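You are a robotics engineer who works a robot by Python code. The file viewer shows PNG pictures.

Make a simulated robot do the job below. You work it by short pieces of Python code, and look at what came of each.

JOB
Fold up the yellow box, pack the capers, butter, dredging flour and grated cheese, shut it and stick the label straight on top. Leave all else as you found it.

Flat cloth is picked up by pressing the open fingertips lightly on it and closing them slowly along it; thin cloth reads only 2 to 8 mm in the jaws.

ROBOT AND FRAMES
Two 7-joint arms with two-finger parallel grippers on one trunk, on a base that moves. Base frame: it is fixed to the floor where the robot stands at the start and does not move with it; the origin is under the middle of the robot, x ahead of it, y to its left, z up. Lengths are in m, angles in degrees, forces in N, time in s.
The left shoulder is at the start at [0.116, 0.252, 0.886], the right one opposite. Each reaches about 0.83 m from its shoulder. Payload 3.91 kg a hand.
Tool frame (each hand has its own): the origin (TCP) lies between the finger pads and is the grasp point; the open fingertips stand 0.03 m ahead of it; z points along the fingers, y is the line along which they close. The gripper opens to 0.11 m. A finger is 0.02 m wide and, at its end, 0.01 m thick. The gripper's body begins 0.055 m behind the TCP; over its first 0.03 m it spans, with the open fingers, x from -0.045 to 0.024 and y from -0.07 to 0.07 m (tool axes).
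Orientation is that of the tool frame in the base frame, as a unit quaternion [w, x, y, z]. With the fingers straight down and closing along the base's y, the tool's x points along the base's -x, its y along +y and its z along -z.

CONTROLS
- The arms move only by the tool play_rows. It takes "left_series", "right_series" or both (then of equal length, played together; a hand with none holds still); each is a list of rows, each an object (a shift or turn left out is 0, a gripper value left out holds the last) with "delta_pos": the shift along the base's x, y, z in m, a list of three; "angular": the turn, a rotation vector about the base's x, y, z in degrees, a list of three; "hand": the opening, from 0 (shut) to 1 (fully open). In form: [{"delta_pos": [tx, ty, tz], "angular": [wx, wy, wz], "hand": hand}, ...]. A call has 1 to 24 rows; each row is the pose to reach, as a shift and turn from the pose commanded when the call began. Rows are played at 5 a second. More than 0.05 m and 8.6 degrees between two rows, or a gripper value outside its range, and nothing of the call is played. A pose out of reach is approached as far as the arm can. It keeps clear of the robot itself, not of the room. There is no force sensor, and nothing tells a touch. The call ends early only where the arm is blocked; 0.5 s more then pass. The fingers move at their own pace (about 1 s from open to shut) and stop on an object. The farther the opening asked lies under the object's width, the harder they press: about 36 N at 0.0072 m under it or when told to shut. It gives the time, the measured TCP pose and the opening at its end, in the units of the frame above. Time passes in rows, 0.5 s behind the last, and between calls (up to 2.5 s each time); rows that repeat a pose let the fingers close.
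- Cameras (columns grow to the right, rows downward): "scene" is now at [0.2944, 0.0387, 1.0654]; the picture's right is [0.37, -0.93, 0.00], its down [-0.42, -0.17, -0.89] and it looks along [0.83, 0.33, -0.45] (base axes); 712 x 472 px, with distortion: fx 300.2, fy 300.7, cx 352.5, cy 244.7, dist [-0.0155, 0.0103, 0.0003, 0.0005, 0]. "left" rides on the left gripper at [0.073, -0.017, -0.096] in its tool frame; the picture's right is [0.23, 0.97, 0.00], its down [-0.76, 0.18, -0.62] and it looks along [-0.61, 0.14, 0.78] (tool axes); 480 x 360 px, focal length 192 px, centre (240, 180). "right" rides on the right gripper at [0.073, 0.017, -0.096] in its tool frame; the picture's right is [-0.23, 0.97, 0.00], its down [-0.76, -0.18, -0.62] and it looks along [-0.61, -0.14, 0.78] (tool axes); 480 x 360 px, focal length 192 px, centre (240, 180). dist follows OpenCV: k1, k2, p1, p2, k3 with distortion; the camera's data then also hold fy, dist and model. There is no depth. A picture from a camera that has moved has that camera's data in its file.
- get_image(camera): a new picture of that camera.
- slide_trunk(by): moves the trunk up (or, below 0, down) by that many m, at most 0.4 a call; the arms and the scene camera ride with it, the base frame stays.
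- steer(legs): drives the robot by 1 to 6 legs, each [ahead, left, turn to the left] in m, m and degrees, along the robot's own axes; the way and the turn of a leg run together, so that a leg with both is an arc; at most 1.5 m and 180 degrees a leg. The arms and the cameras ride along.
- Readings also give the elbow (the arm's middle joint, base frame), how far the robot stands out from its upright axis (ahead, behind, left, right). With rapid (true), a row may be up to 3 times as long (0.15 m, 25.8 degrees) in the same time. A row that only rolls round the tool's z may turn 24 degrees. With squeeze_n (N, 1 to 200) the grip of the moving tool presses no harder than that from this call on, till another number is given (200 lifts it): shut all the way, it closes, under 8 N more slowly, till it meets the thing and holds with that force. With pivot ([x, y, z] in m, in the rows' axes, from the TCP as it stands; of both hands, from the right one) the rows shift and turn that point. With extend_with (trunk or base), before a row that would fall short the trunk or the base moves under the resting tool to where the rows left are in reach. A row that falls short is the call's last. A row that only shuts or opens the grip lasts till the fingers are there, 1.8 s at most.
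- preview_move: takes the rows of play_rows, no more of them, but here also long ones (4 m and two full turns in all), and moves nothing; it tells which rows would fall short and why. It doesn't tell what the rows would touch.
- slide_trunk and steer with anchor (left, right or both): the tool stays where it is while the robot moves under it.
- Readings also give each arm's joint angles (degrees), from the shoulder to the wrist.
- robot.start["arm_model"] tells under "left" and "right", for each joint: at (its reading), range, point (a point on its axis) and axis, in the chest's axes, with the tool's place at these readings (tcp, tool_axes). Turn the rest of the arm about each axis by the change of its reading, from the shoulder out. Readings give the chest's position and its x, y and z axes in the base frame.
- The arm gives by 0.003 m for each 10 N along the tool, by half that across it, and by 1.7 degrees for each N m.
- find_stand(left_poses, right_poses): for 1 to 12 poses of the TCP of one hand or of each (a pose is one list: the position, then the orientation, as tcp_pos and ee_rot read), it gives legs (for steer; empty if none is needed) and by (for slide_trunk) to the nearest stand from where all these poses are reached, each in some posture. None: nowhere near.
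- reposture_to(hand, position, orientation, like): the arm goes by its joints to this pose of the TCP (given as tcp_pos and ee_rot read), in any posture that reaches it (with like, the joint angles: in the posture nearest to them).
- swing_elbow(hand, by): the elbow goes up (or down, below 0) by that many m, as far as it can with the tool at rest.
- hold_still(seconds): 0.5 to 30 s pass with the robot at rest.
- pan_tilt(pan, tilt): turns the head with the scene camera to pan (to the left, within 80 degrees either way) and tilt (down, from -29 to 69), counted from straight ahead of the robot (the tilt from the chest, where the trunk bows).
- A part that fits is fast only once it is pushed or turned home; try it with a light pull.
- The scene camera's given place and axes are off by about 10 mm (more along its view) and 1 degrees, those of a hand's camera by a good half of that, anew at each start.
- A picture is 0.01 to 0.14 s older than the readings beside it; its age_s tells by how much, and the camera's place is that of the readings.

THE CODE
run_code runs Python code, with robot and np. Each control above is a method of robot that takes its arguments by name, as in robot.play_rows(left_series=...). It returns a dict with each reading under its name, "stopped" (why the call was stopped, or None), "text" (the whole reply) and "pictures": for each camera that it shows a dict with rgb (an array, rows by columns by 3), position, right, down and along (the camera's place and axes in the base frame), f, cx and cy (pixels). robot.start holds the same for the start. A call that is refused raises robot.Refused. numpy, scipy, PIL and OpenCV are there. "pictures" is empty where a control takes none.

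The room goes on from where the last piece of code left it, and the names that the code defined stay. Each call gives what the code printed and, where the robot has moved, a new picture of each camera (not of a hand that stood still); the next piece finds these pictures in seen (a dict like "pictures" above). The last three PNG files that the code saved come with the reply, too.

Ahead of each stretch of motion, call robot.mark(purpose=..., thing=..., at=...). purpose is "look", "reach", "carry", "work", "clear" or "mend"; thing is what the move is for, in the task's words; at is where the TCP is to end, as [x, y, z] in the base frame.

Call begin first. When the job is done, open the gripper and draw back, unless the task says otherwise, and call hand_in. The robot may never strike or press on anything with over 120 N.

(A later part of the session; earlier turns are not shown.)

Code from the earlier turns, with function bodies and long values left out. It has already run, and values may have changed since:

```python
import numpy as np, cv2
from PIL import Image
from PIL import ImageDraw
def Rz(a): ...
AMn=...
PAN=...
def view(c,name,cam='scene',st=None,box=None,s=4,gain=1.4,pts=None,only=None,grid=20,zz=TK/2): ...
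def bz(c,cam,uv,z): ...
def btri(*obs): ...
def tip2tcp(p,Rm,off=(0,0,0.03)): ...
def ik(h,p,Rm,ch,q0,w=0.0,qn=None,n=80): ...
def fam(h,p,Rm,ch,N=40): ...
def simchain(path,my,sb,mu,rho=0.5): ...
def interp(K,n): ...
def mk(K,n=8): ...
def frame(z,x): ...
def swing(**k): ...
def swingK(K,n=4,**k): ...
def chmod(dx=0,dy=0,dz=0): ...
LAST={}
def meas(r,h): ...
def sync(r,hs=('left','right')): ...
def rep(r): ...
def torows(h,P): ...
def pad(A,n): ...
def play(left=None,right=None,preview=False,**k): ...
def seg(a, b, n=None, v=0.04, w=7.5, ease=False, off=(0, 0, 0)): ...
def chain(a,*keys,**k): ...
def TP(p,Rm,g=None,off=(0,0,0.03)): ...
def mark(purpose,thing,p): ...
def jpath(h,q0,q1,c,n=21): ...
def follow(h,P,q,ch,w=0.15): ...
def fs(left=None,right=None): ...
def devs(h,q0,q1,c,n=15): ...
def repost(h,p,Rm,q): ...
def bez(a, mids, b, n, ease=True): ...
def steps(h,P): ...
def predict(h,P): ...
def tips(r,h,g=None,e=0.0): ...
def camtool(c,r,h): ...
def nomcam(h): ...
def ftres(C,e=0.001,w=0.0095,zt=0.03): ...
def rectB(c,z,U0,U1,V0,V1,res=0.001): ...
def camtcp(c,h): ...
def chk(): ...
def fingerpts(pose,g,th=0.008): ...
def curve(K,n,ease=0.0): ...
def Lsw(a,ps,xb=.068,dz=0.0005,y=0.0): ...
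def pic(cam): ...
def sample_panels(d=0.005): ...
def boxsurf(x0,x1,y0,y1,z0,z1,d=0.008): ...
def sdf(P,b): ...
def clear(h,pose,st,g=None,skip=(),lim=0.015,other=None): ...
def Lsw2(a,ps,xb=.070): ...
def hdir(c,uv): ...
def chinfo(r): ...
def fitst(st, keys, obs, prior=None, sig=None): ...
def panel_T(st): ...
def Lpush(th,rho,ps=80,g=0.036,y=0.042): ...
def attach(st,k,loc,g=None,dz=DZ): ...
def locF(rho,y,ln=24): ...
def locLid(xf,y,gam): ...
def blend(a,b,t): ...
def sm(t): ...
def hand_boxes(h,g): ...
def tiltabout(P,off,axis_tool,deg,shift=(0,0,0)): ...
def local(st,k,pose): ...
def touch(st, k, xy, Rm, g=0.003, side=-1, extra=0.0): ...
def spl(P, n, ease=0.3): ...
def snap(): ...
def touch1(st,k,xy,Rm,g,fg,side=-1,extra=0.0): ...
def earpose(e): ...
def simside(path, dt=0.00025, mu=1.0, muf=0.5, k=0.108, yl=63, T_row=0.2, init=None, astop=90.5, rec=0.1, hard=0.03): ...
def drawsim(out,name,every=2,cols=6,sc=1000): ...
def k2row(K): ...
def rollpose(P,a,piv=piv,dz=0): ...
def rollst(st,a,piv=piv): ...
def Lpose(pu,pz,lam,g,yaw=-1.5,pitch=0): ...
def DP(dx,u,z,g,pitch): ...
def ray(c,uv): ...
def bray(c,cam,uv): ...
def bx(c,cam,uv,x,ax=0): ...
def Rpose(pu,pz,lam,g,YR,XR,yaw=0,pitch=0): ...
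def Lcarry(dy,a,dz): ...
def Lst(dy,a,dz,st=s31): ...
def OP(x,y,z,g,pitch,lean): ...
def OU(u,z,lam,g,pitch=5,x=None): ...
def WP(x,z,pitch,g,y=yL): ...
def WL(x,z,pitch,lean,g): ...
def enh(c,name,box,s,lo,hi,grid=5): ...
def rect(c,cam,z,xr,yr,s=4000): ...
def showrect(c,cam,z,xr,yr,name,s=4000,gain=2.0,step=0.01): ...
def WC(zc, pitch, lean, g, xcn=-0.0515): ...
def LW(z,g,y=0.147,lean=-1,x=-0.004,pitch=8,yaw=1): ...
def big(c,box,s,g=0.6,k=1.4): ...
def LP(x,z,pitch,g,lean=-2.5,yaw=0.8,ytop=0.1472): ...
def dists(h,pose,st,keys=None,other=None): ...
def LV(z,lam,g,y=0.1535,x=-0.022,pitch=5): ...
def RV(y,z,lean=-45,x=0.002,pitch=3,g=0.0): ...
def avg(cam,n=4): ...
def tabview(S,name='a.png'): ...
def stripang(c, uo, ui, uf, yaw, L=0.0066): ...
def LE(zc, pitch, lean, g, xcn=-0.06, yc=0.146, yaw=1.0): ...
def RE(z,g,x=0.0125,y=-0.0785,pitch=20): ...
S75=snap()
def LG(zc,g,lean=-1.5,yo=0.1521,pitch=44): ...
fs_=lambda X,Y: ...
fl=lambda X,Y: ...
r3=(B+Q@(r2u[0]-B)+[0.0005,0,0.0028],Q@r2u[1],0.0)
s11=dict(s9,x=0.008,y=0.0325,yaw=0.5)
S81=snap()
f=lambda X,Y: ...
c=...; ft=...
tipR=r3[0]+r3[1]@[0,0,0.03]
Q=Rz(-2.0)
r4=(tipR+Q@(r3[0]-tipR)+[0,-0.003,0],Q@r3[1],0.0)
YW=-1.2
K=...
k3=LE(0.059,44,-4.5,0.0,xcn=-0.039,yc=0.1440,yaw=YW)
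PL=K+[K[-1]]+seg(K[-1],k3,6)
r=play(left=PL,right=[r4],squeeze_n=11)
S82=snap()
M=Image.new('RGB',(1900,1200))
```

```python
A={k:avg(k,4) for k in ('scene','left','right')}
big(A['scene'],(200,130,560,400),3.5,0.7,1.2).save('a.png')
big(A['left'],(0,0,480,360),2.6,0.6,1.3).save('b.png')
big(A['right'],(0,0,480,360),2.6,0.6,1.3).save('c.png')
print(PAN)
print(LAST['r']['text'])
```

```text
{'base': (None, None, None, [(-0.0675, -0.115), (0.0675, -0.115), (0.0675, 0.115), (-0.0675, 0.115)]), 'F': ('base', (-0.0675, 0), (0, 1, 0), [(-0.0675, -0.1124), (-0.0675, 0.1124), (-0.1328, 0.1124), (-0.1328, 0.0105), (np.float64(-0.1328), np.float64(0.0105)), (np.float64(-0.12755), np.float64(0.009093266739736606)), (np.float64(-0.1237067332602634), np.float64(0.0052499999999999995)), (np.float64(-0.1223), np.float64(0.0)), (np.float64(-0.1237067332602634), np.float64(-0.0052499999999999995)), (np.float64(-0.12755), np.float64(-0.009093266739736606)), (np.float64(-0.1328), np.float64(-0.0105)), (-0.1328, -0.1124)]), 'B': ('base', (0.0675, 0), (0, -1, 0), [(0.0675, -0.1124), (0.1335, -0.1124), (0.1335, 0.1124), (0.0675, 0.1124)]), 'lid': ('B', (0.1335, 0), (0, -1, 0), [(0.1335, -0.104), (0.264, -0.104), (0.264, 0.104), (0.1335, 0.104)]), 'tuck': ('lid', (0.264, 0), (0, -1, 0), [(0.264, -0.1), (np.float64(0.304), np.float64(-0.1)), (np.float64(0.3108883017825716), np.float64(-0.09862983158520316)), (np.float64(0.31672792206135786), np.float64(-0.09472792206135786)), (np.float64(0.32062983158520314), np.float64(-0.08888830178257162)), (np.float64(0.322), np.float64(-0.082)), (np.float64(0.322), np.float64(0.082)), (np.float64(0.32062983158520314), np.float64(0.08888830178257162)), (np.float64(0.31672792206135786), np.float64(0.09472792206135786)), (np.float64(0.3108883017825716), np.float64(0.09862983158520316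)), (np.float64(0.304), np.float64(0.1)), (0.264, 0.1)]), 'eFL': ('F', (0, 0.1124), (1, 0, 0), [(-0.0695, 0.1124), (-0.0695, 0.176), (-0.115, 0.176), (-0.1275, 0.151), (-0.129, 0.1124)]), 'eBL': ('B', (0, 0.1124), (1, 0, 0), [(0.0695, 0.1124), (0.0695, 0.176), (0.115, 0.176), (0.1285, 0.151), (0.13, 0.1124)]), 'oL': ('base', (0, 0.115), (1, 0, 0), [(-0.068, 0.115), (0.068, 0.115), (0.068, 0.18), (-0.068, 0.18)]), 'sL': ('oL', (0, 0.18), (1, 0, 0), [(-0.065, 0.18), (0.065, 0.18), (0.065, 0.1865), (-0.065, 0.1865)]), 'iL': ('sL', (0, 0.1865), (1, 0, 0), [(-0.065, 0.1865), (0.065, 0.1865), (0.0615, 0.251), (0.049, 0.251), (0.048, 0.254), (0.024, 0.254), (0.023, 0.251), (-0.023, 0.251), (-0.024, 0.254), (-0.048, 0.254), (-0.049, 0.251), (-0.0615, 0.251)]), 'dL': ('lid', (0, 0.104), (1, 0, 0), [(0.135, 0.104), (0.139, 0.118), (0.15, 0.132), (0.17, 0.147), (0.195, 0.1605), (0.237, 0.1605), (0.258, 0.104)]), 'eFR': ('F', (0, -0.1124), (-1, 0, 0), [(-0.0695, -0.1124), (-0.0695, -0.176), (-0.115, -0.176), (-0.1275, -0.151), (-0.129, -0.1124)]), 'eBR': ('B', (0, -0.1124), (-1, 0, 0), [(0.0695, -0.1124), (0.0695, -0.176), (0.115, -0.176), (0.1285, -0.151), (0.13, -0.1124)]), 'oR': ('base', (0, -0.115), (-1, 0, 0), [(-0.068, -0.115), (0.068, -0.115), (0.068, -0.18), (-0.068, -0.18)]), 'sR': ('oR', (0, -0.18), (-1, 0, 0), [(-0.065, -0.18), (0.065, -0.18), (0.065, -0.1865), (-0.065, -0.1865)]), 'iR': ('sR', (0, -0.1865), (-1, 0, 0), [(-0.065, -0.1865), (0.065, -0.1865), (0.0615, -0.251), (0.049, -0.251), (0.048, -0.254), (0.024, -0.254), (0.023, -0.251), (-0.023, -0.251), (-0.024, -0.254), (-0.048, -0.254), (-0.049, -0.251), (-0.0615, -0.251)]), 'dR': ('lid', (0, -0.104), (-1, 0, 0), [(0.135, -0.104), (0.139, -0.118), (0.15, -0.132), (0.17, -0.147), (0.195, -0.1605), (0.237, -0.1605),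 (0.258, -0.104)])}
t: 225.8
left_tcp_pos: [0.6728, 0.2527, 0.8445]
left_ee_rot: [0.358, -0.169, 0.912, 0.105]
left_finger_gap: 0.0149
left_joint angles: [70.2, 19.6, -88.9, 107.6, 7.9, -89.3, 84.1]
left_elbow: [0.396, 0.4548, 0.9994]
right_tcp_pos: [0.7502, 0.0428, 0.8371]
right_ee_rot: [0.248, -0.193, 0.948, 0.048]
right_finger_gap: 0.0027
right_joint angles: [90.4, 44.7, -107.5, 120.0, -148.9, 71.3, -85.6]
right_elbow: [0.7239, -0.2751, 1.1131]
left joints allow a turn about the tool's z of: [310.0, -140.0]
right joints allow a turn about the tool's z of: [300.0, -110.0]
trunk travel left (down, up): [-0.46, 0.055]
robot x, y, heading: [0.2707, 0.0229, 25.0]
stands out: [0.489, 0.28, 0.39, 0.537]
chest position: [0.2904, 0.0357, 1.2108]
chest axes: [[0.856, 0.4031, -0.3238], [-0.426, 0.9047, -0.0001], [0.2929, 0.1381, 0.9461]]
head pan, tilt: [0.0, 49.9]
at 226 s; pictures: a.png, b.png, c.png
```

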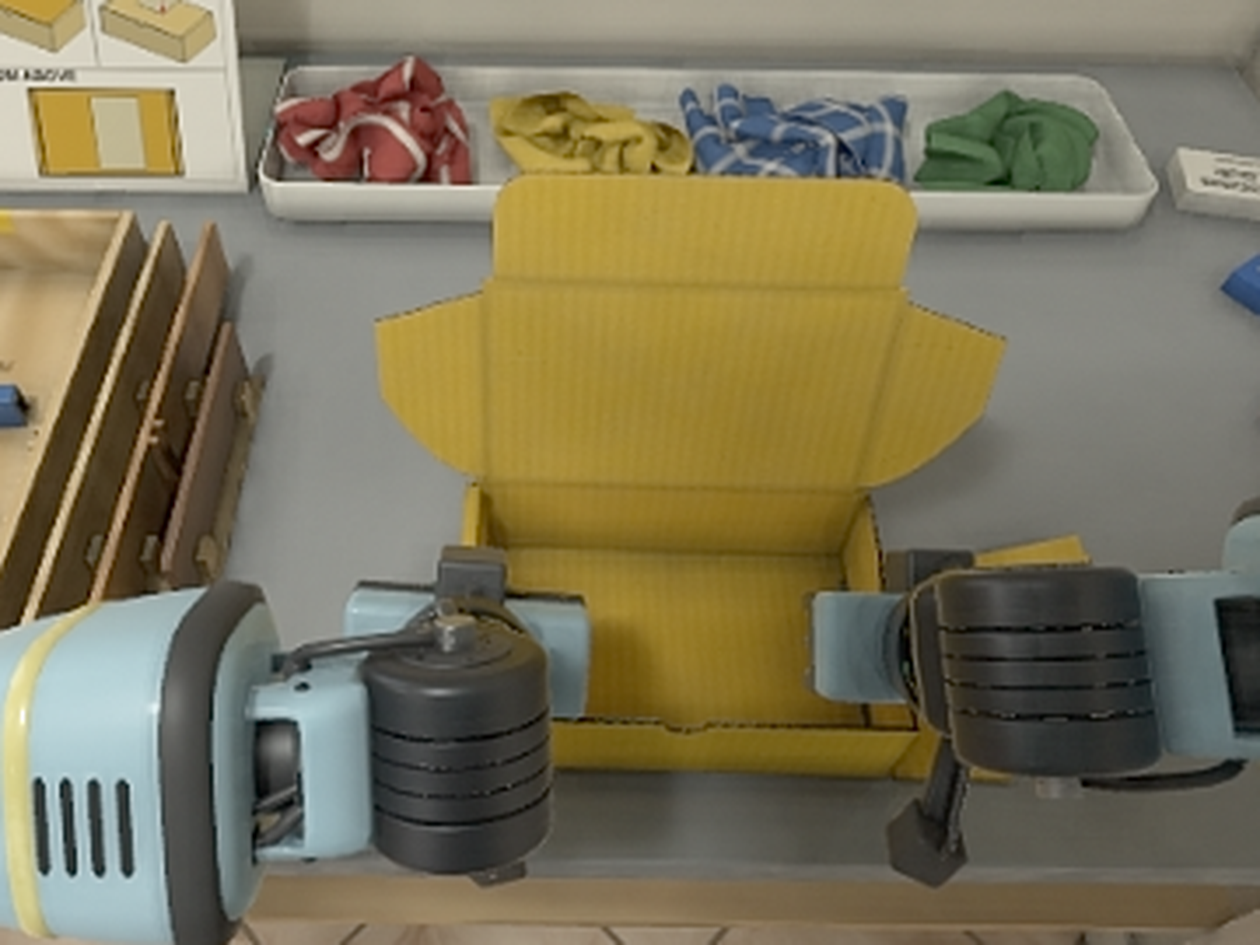

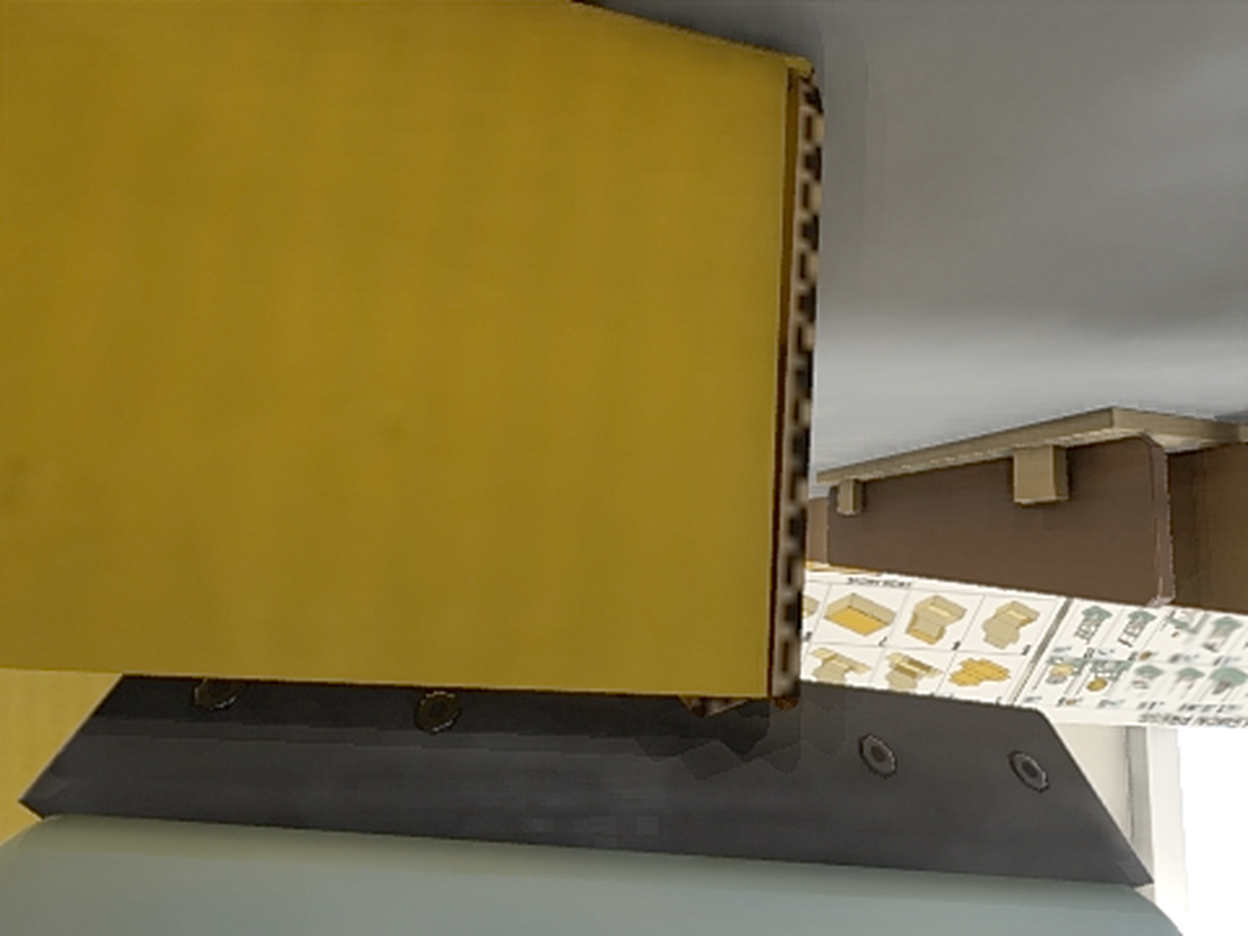

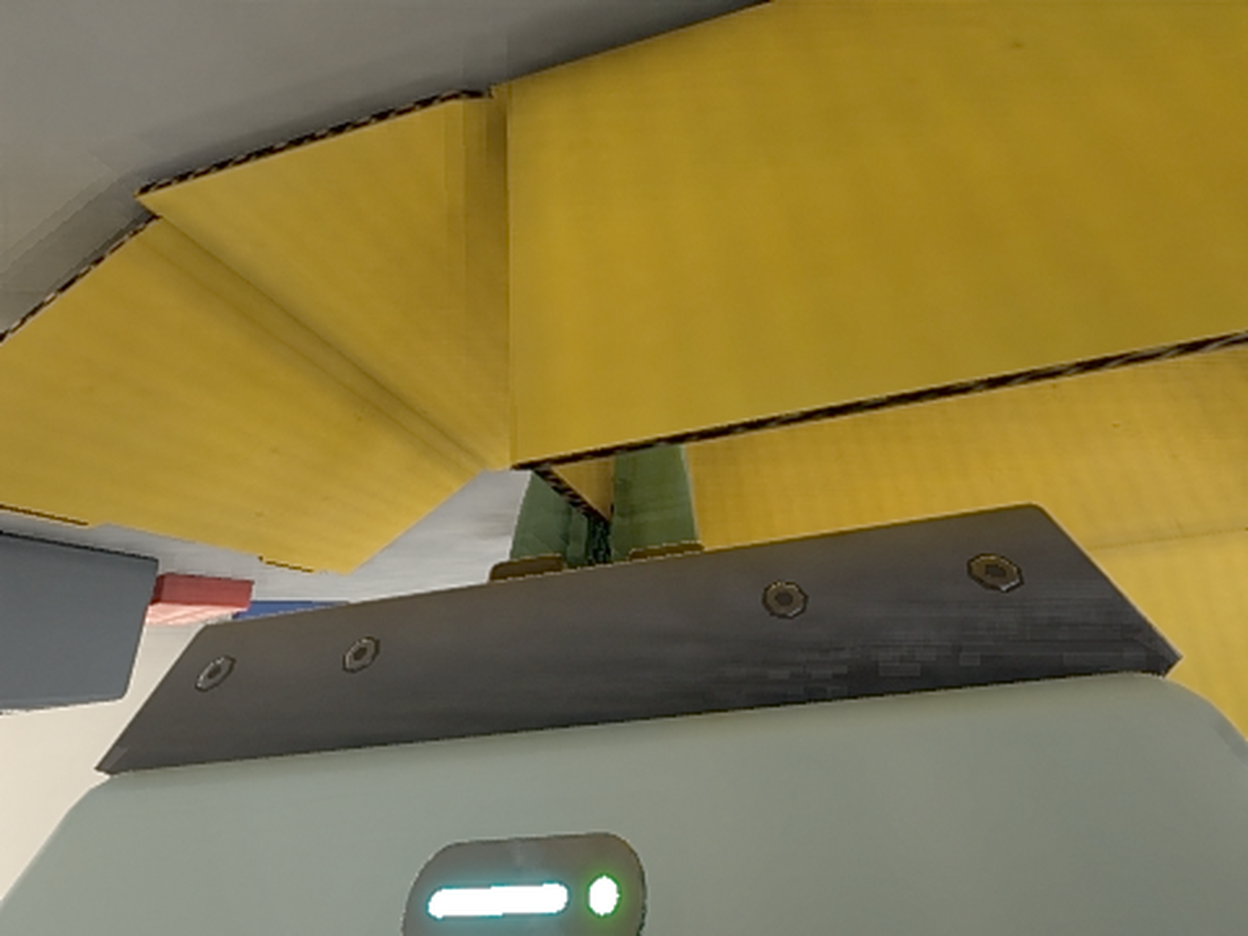

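```python
mark('work','yellow box: left inner wall out against the ears',(0.015,0.144,0.046))
kw=dict(xcn=-0.039,yc=0.1440,yaw=-1.2)
a=LE(0.059,44,-4.5,0.0,**kw);b=LE(0.067,44,-4.5,0.0,**kw)
r=play(left=seg(a,b,3)+[b,b],squeeze_n=200)
print(meas(r,'left'),r['left_finger_gap'])
S83={k:avg(k,3) for k in ('scene','left','right')}
ims=[big(S['left'],(230,230,350,300),5,0.5,1.5) for S in (S81,S82,S83)]
im=Image.new('RGB',(600,1050));[im.paste(x,(0,350*i)) for i,x in enumerate(ims)];im.save('a.png')
ims=[big(S['scene'],(320,255,370,300),8,0.7,1.2) for S in (S81,S82,S83)]
im=Image.new('RGB',(1200,360));[im.paste(x,(400*i,0)) for i,x in enumerate(ims)];im.save('b.png')
```

```text
t 226.9 stopped None
  left tcp [0.0145 0.1459 0.0457] tip [0.0351 0.1465 0.0239] err mm [-0.5  0.4  2.9] deg [-1.9  0.7  0.4] gap 0.0097 
     q [69.9, 20.4, -88.3, 108.4, 8.1, -88.5, 84.5] elbow [-0.16  0.44  0.2 ]
  right tcp [ 0.002  -0.0788  0.0383] tip [ 0.0167 -0.0791  0.0121] err mm [3.2 1.6 0.3] deg [ 0.1  0.  -0.8] gap 0.0027 
     q [90.5, 44.8, -107.5, 120.3, -148.9, 71.4, -85.6] elbow [-0.15 -0.36  0.31]
(array([0.0145, 0.1459, 0.0457]), array([[-0.7268,  0.0148,  0.6867],
       [ 0.0418,  0.9989,  0.0227],
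       [-0.6856,  0.0452, -0.7266]])) 0.0097
at 227 s; pictures: scene, left, a.png, b.png
```

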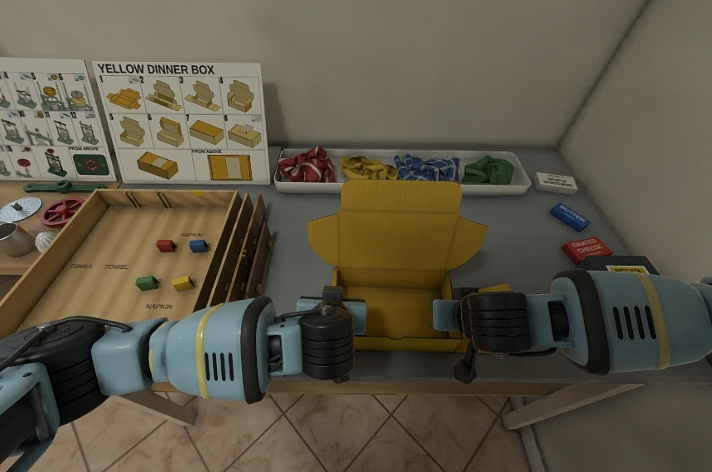

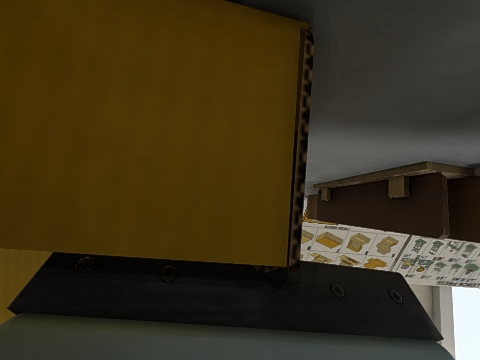

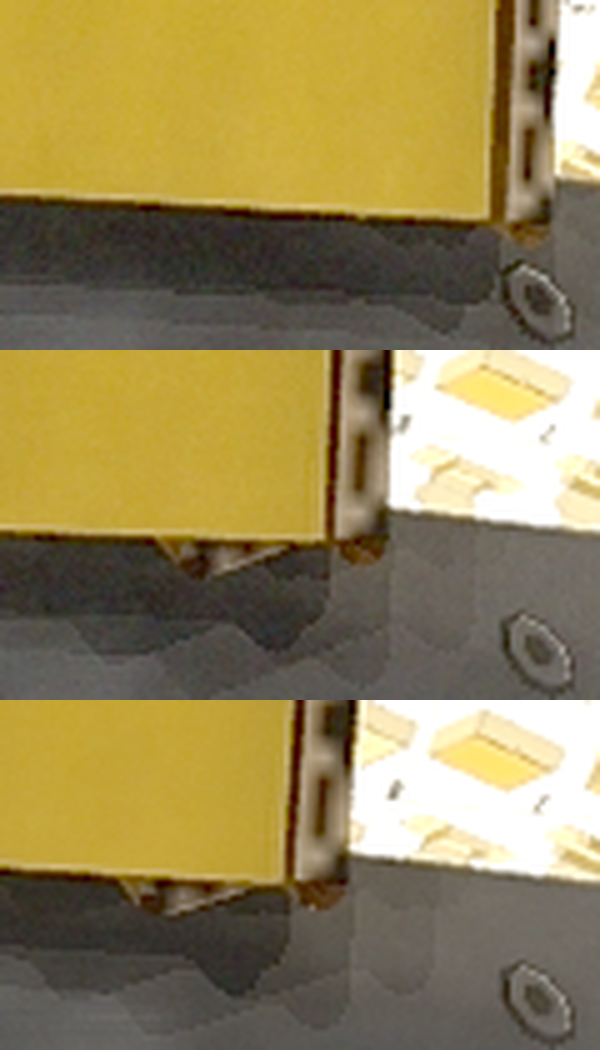

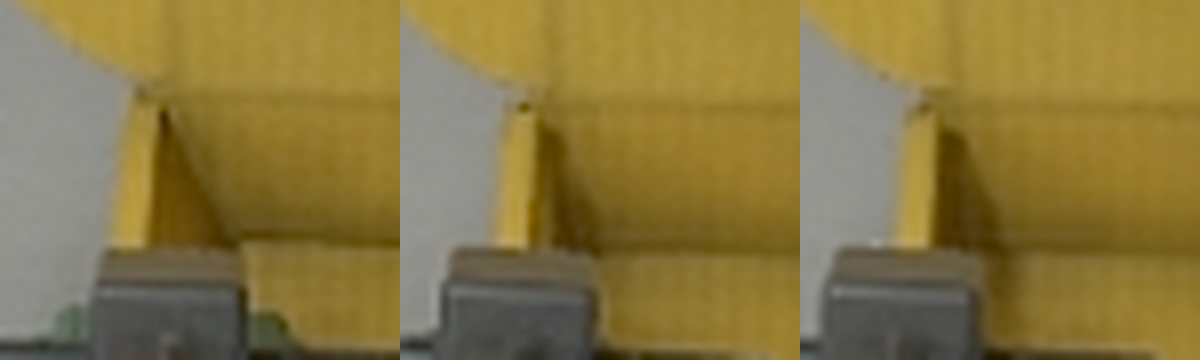

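```python
mark('work','yellow box: left inner wall top down',(0.015,0.145,0.043))
kw=dict(xcn=-0.039,yc=0.1445,yaw=-1.2)
c=LE(0.056,44,-3.5,0.0,**kw)
r=play(left=seg(b,c,4)+[c],squeeze_n=18)
print(meas(r,'left'),r['left_finger_gap'])
S84={k:avg(k,3) for k in ('scene','left','right')}
ims=[big(S['left'],(230,230,350,300),5,0.5,1.5) for S in (S81,S83,S84)]
im=Image.new('RGB',(600,1050));[im.paste(x,(0,350*i)) for i,x in enumerate(ims)];im.save('a.png')
ims=[big(S['scene'],(320,255,370,300),8,0.7,1.2) for S in (S81,S83,S84)]
im=Image.new('RGB',(1200,360));[im.paste(x,(400*i,0)) for i,x in enumerate(ims)];im.save('b.png')
```

```text
t 228.0 stopped None
  left tcp [0.0146 0.1457 0.0452] tip [0.0352 0.1465 0.0234] err mm [-0.5 -0.4 13.4] deg [-0.8  0.6  0.5] gap 0.0102 
     q [69.6, 20.2, -88.1, 107.9, 8.0, -88.3, 84.3] elbow [-0.16  0.44  0.2 ]
  right tcp [ 0.002  -0.0788  0.0383] tip [ 0.0166 -0.0791  0.0121] err mm [3.1 1.6 0.3] deg [ 0.1  0.  -0.8] gap 0.0027 
     q [90.4, 44.8, -107.5, 120.0, -148.9, 71.2, -85.7] elbow [-0.15 -0.36  0.31]
(array([0.0146, 0.1457, 0.0452]), array([[-0.7262,  0.0119,  0.6874],
       [ 0.0404,  0.9989,  0.0254],
       [-0.6863,  0.0462, -0.7258]])) 0.0102
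at 228 s; pictures: scene, a.png, b.png
```

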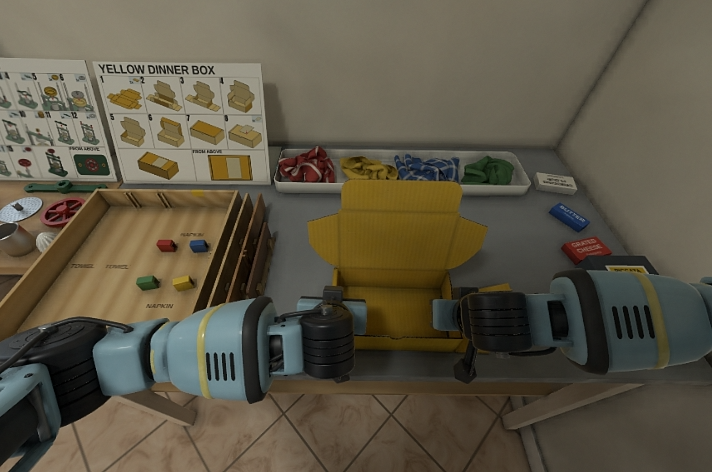

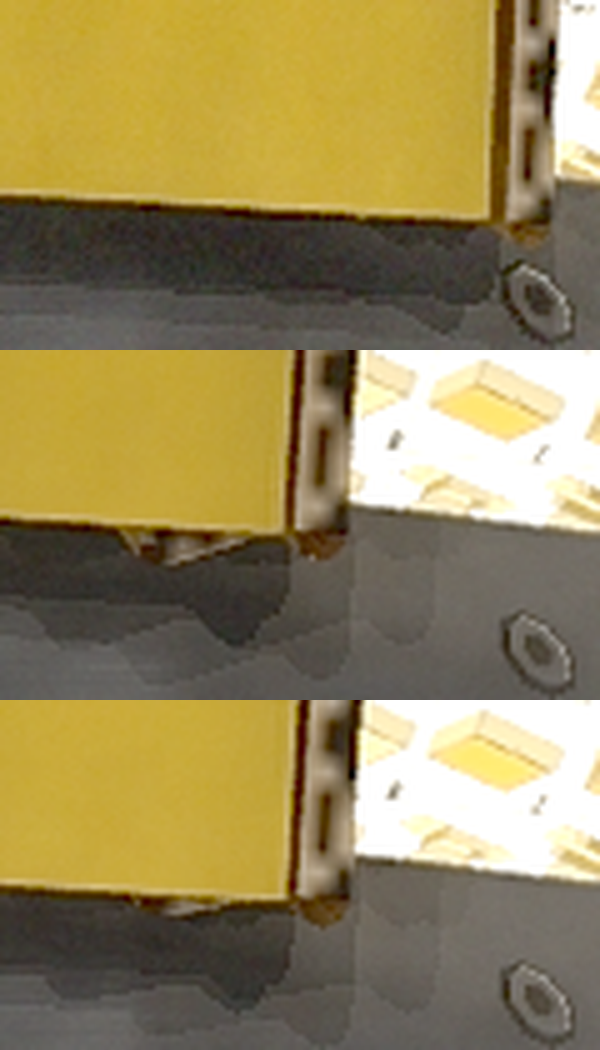

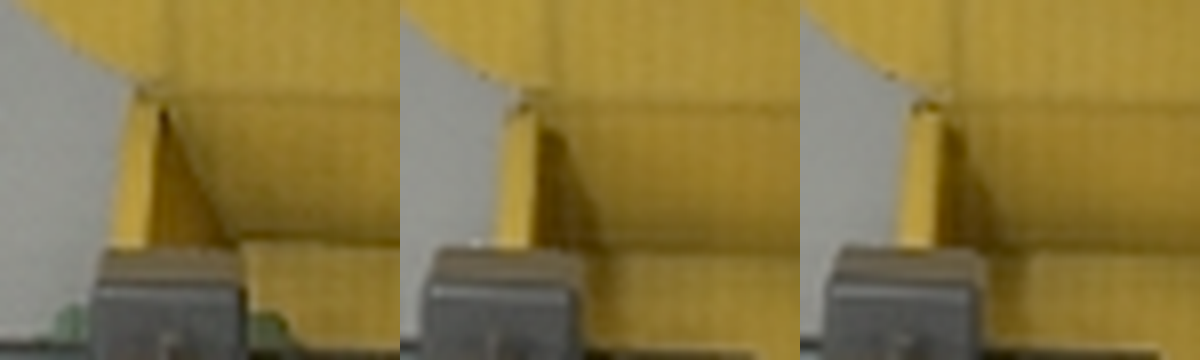

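```python
d=LE(0.053,44,-3.0,0.0,**kw)
r=play(left=seg(c,d,2)+[d],squeeze_n=7)
print(meas(r,'left'),r['left_finger_gap'])
S85={k:avg(k,3) for k in ('scene','left','right')}
ims=[big(S['left'],(230,230,350,300),5,0.5,1.5) for S in (S81,S84,S85)]
im=Image.new('RGB',(600,1050));[im.paste(x,(0,350*i)) for i,x in enumerate(ims)];im.save('a.png')
ims=[big(S['scene'],(320,255,370,300),8,0.7,1.2) for S in (S81,S84,S85)]
im=Image.new('RGB',(1200,360));[im.paste(x,(400*i,0)) for i,x in enumerate(ims)];im.save('b.png')
```

```text
t 229.1 stopped None
  left tcp [0.0153 0.1454 0.0433] tip [0.0357 0.1462 0.0213] err mm [ 0.3 -0.6 14.5] deg [-0.2  1.4  0.4] gap 0.0111 
     q [69.5, 20.2, -88.0, 107.6, 8.4, -88.1, 84.0] elbow [-0.16  0.44  0.2 ]
  right tcp [ 0.0003 -0.0801  0.039 ] tip [ 0.015  -0.0803  0.0128] err mm [1.4 0.3 1. ] deg [ 0.1  0.  -0.8] gap 0.0027 
     q [90.4, 44.7, -107.5, 120.1, -148.9, 71.3, -85.6] elbow [-0.15 -0.36  0.31]
(array([0.0153, 0.1454, 0.0433]), array([[-0.7352,  0.015 ,  0.6777],
       [ 0.0433,  0.9987,  0.0249],
       [-0.6765,  0.0477, -0.7349]])) 0.0111
at 229 s; pictures: scene, a.png, b.png
```

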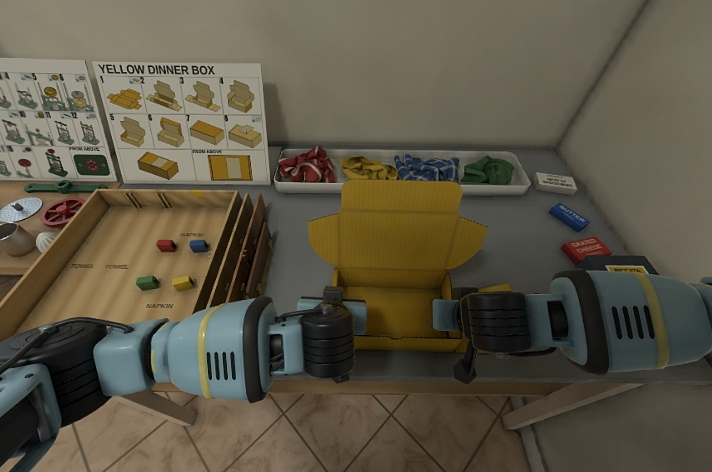

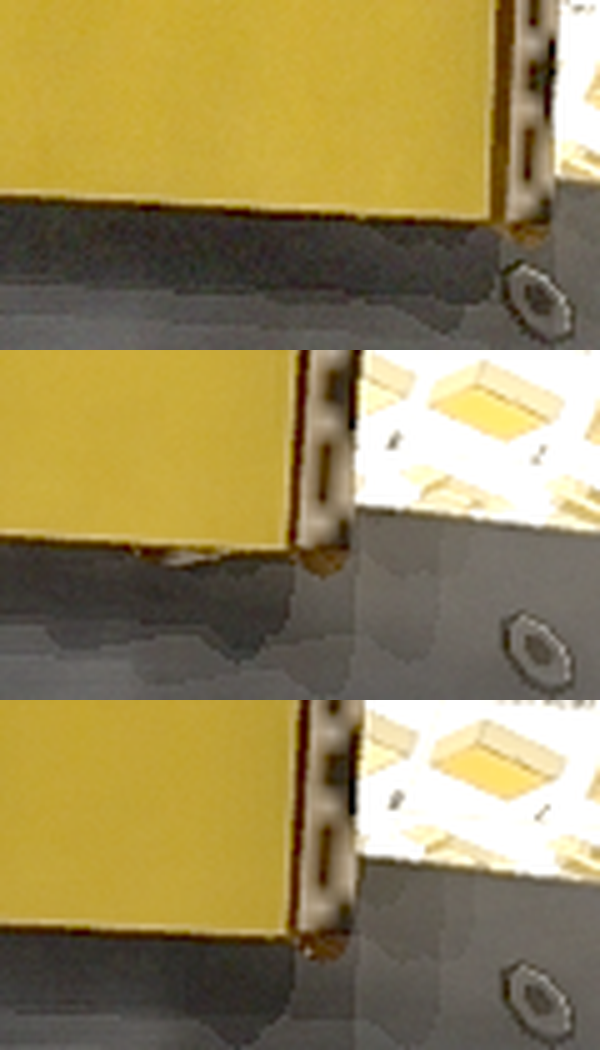

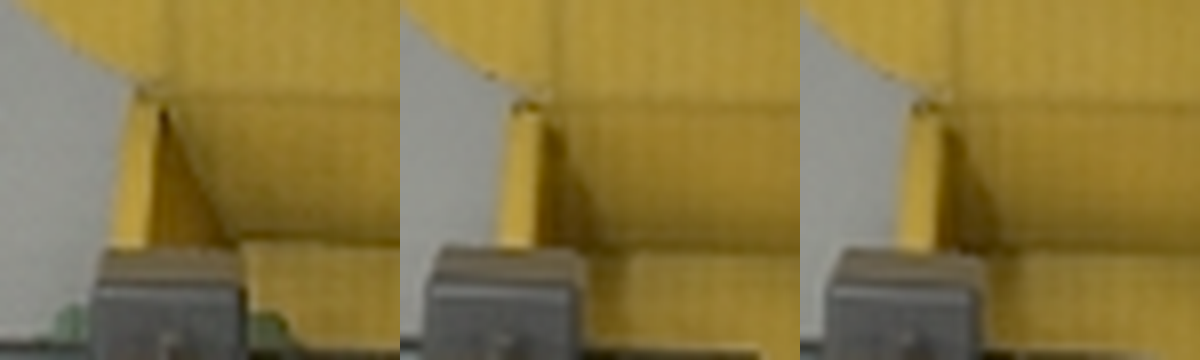

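```python
mark('clear','yellow box: left side wall',(0.015,0.144,0.058))
e=LE(0.084,44,0,0.036,xcn=-0.039,yc=0.1445,yaw=-1.2)
P=seg((d[0],d[1],0.014),e,4)
r=play(left=P,squeeze_n=200)
print(meas(r,'left'),r['left_finger_gap'])
S86={k:avg(k,3) for k in ('scene','left','right')}
big(S86['left'],(160,150,400,330),4,0.5,1.5).save('a.png')
ims=[big(S['scene'],(320,255,370,300),8,0.7,1.2) for S in (S81,S85,S86)]
im=Image.new('RGB',(1200,360));[im.paste(x,(400*i,0)) for i,x in enumerate(ims)];im.save('b.png')
```

```text
t 231.0 stopped None
  left tcp [0.0132 0.1434 0.0558] tip [0.0341 0.1434 0.0342] err mm [-1.8 -0.5 -3.9] deg [0.6 0.  0.7] gap 0.0364 
     q [70.1, 21.0, -87.6, 110.5, 7.9, -88.7, 85.8] elbow [-0.16  0.45  0.2 ]
  right tcp [ 0.0021 -0.0785  0.0393] tip [ 0.0167 -0.0787  0.0131] err mm [3.2 1.9 1.3] deg [ 0.2  0.1 -0.5] gap 0.0027 
     q [90.7, 44.9, -107.5, 120.4, -148.8, 71.4, -85.7] elbow [-0.14 -0.36  0.31]
(array([0.0132, 0.1434, 0.0558]), array([[-0.7196,  0.0082,  0.6944],
       [ 0.0126,  0.9999,  0.0012],
       [-0.6943,  0.0097, -0.7196]])) 0.0364
at 231 s; pictures: scene, left, a.png, b.png
```

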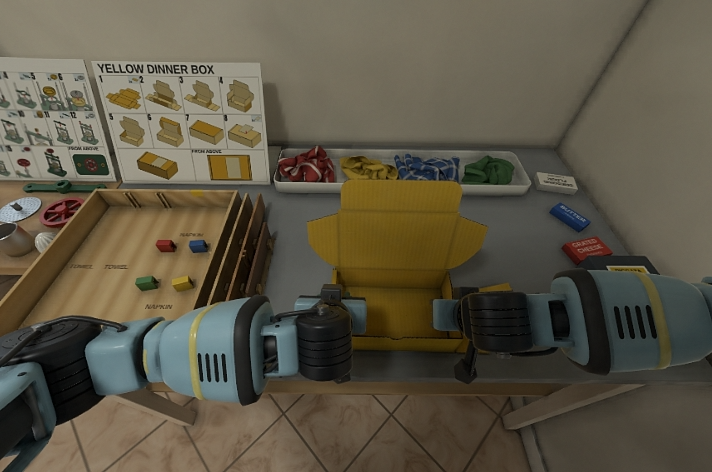

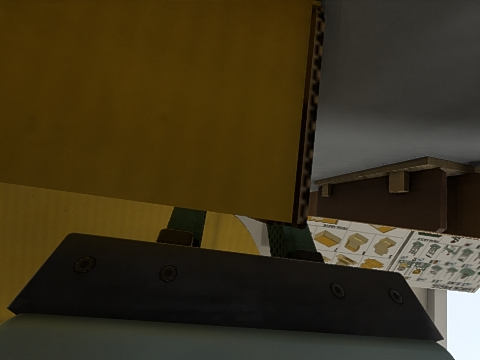

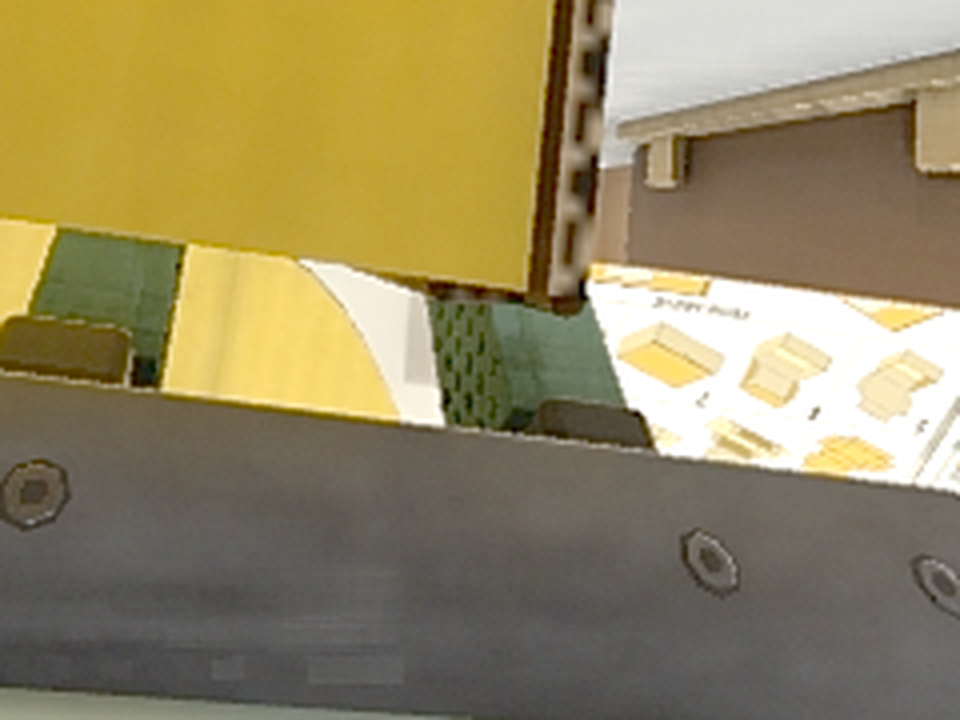

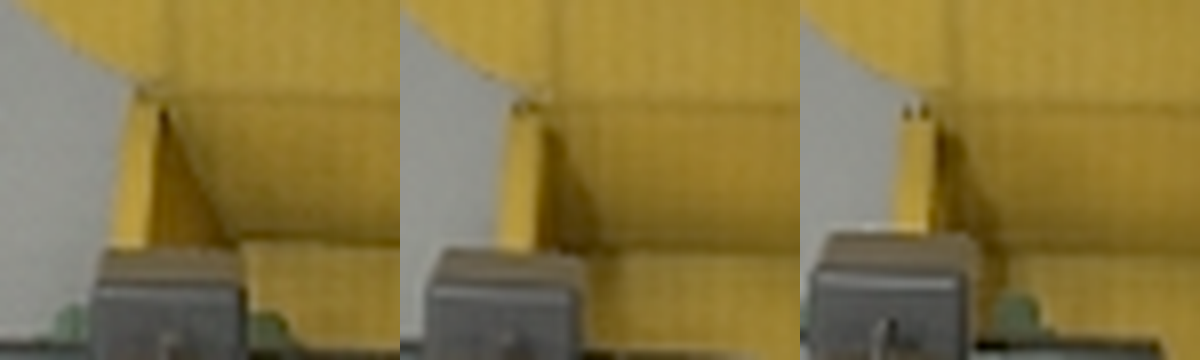

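```python
names=[f'S{i}' for i in range(0,87) if f'S{i}' in globals()]
print(names)
sel=[n for n in names if 8<=int(n[1:])<=47]
ims=[]
for n in sel:
    S=globals()[n]
    if isinstance(S,dict) and 'scene' in S:
        x=big(S['scene'],(220,170,560,400),0.75,0.7,1.2);ImageDraw.Draw(x).text((3,3),n,fill=(255,0,0));ims.append(x)
w,h=ims[0].size;nc=7;im=Image.new('RGB',(w*nc,h*((len(ims)+nc-1)//nc)))
for i,x in enumerate(ims): im.paste(x,(w*(i%nc),h*(i//nc)))
im.save('a.png')
```

```text
['S0', 'S1', 'S2', 'S3', 'S4', 'S5', 'S6', 'S7', 'S8', 'S9', 'S10', 'S11', 'S12', 'S13', 'S14', 'S15', 'S16', 'S17', 'S18', 'S19', 'S20', 'S21', 'S22', 'S23', 'S24', 'S25', 'S26', 'S27', 'S28', 'S29', 'S30', 'S31', 'S32', 'S33', 'S34', 'S35', 'S36', 'S37', 'S38', 'S39', 'S40', 'S41', 'S42', 'S43', 'S44', 'S45', 'S46', 'S47', 'S48', 'S49', 'S50', 'S51', 'S52', 'S53', 'S54', 'S55', 'S56', 'S57', 'S58', 'S59', 'S60', 'S61', 'S62', 'S63', 'S64', 'S65', 'S66', 'S67', 'S68', 'S69', 'S70', 'S71', 'S72', 'S73', 'S74', 'S75', 'S76', 'S77', 'S78', 'S79', 'S80', 'S81', 'S82', 'S83', 'S84', 'S85', 'S86']
at 231 s; pictures: a.png
```

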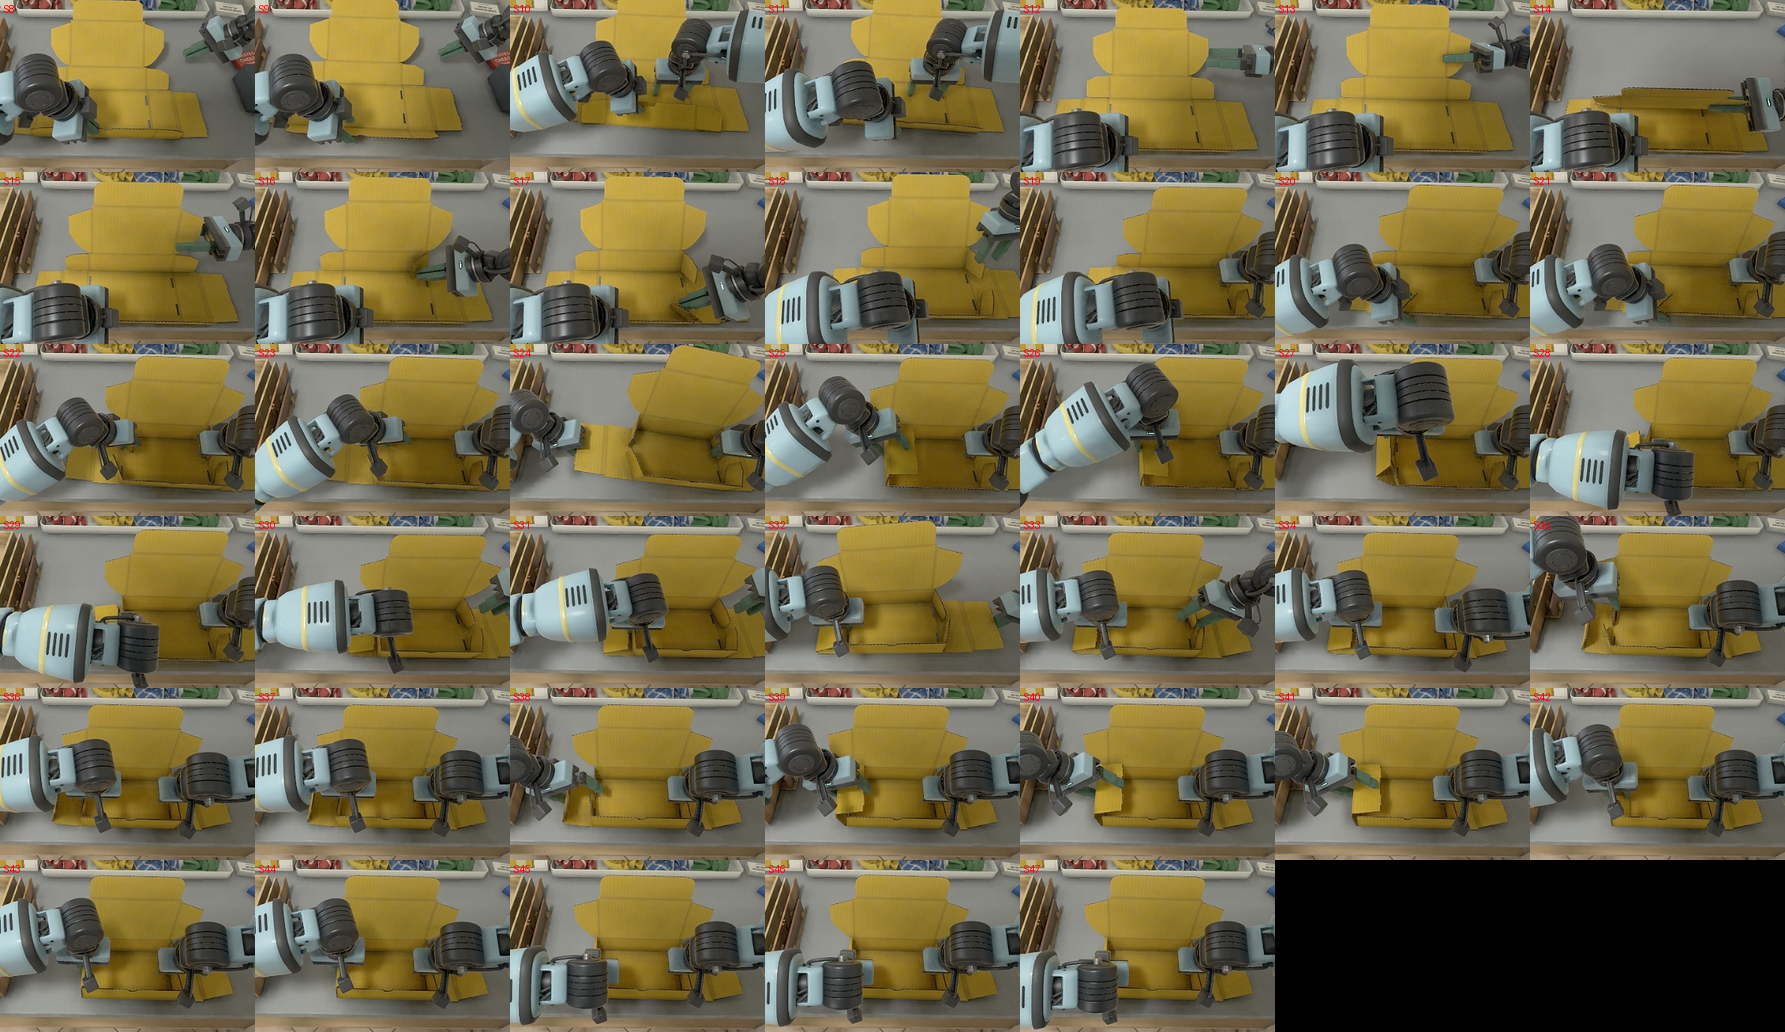

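```python
print(AMn['right']['rg'].T, AMn['left']['rg'].T)
st=dict(x=0.010,y=0.032,yaw=-0.7,F=89.5,B=86,lid=-8,tuck=0,eBR=92,eFR=92,eFL=90,eBL=90,oL=90,sL=90,iL=90,roll=0,z=0,a=0,oR=0,sR=14,iR=14)
view(S86['scene'],'a.png','scene',st,(290,170,530,390),5,1.4)
view(S86['right'],'b.png','right',st,None,2.4,1.6)
```

```text
[[ -66.  -23. -147.    2. -164. -115. -172.]
 [ 170.  147.  147.  144.  164.  115.  172.]] [[ -66.  -23. -147.    2. -164. -115. -172.]
 [ 170.  147.  147.  144.  164.  115.  172.]]
at 231 s; pictures: a.png, b.png
```

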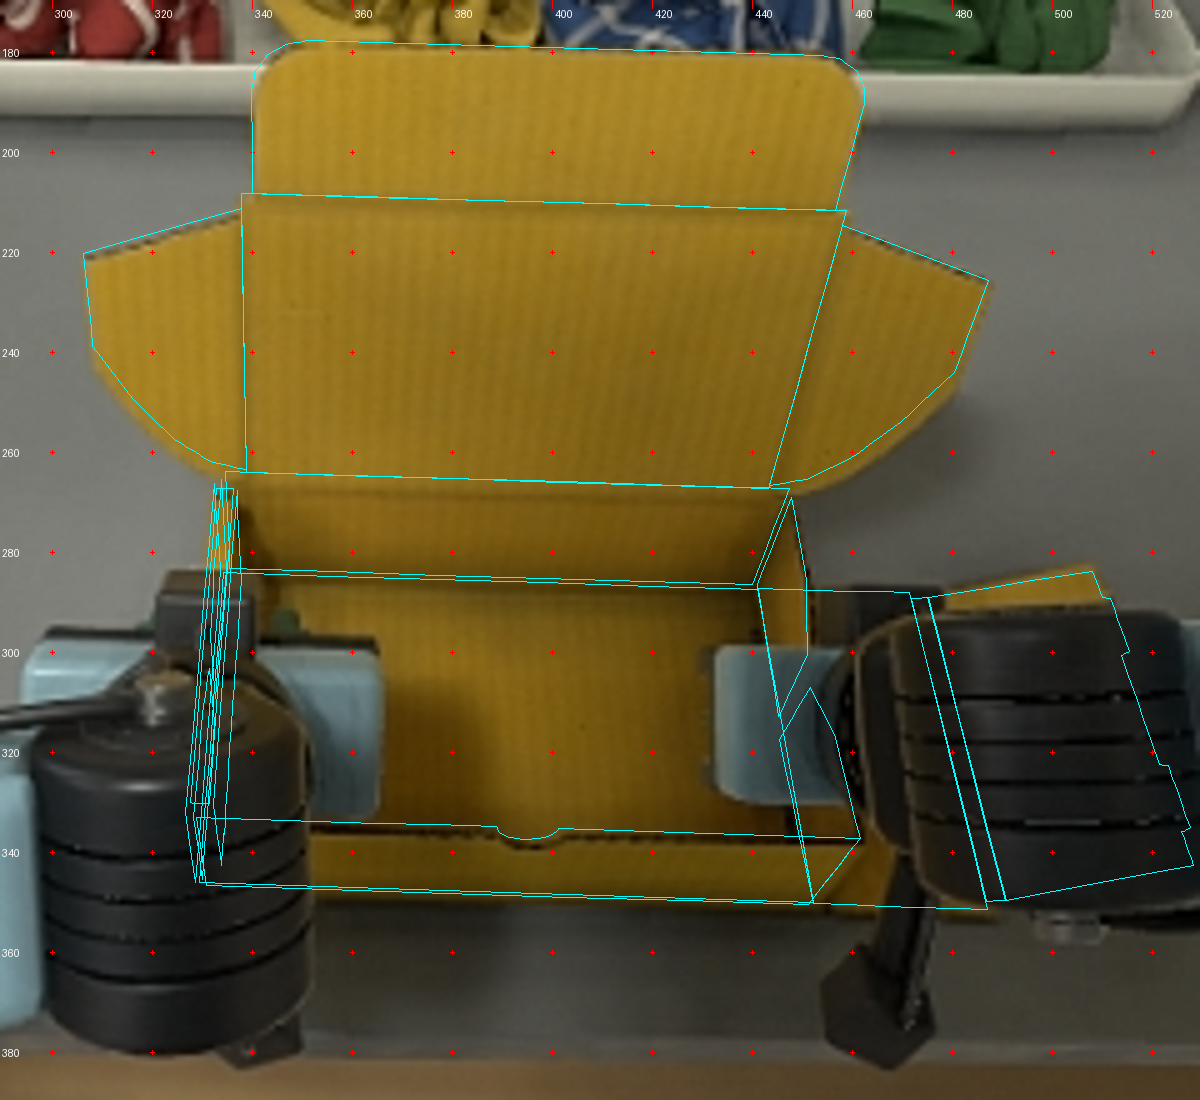

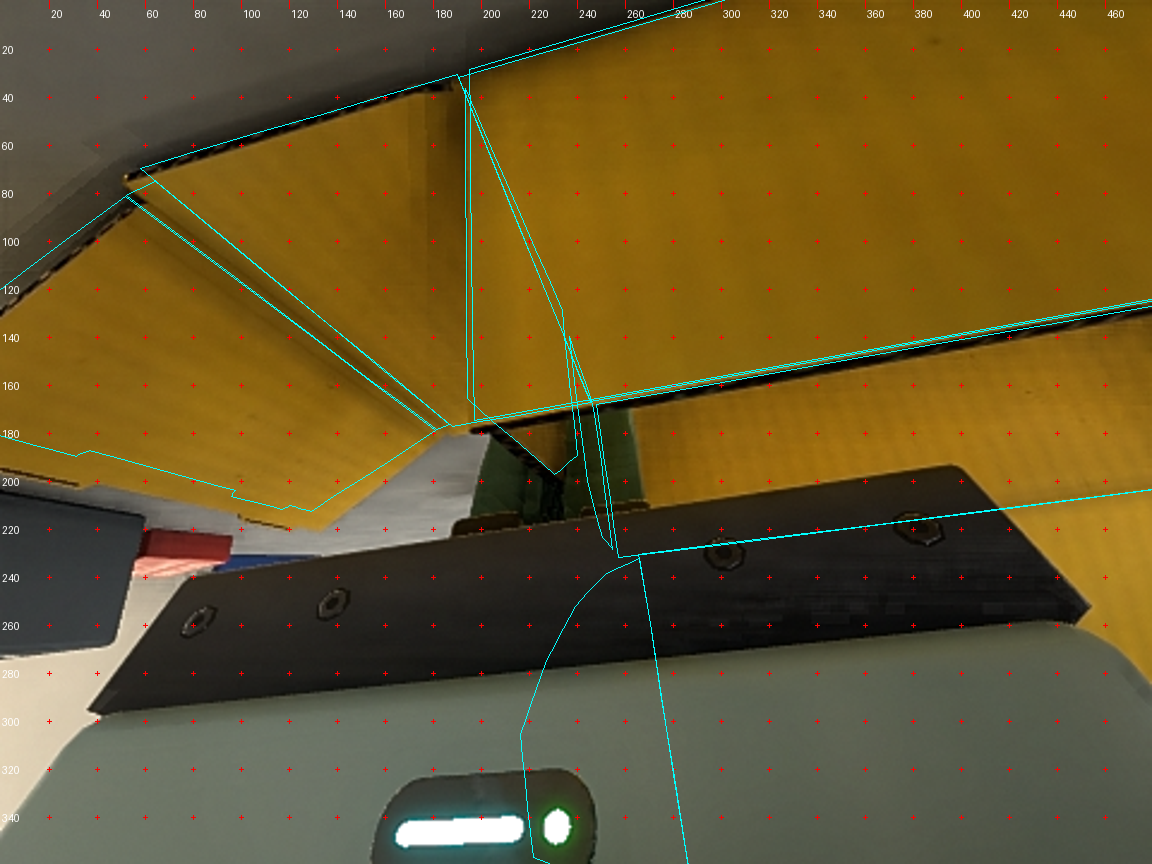

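```python
import math
K1=[(0.140,0.012,34,.002),(0.122,0.012,36,.002),(0.106,0.014,38,.002),(0.093,0.020,38,.002),(0.084,0.032,38,.002),(0.074,0.046,38,.002),(0.061,0.059,38,.002),(0.046,0.069,38,.002)]
K2=[(0.030,0.080,38,.012),(0.012,0.088,38,.028),(-0.008,0.092,38,.040),(-0.026,0.090,38,.052),(-0.040,0.082,37,.060),(-0.046,0.070,30,.060),(-0.045,0.056,21,.054),(-0.040,0.043,13,.044),(-0.030,0.034,7,.033),(-0.016,0.028,2,.018),(-0.0075,0.025,0,.009)]
q0=list(np.radians([0,17,17]))
out=simside(k2row(K1+K2),init=(q0,q0))
drawsim(out,'a.png',every=2,cols=7)
```

```text
at 231 s; pictures: a.png
```

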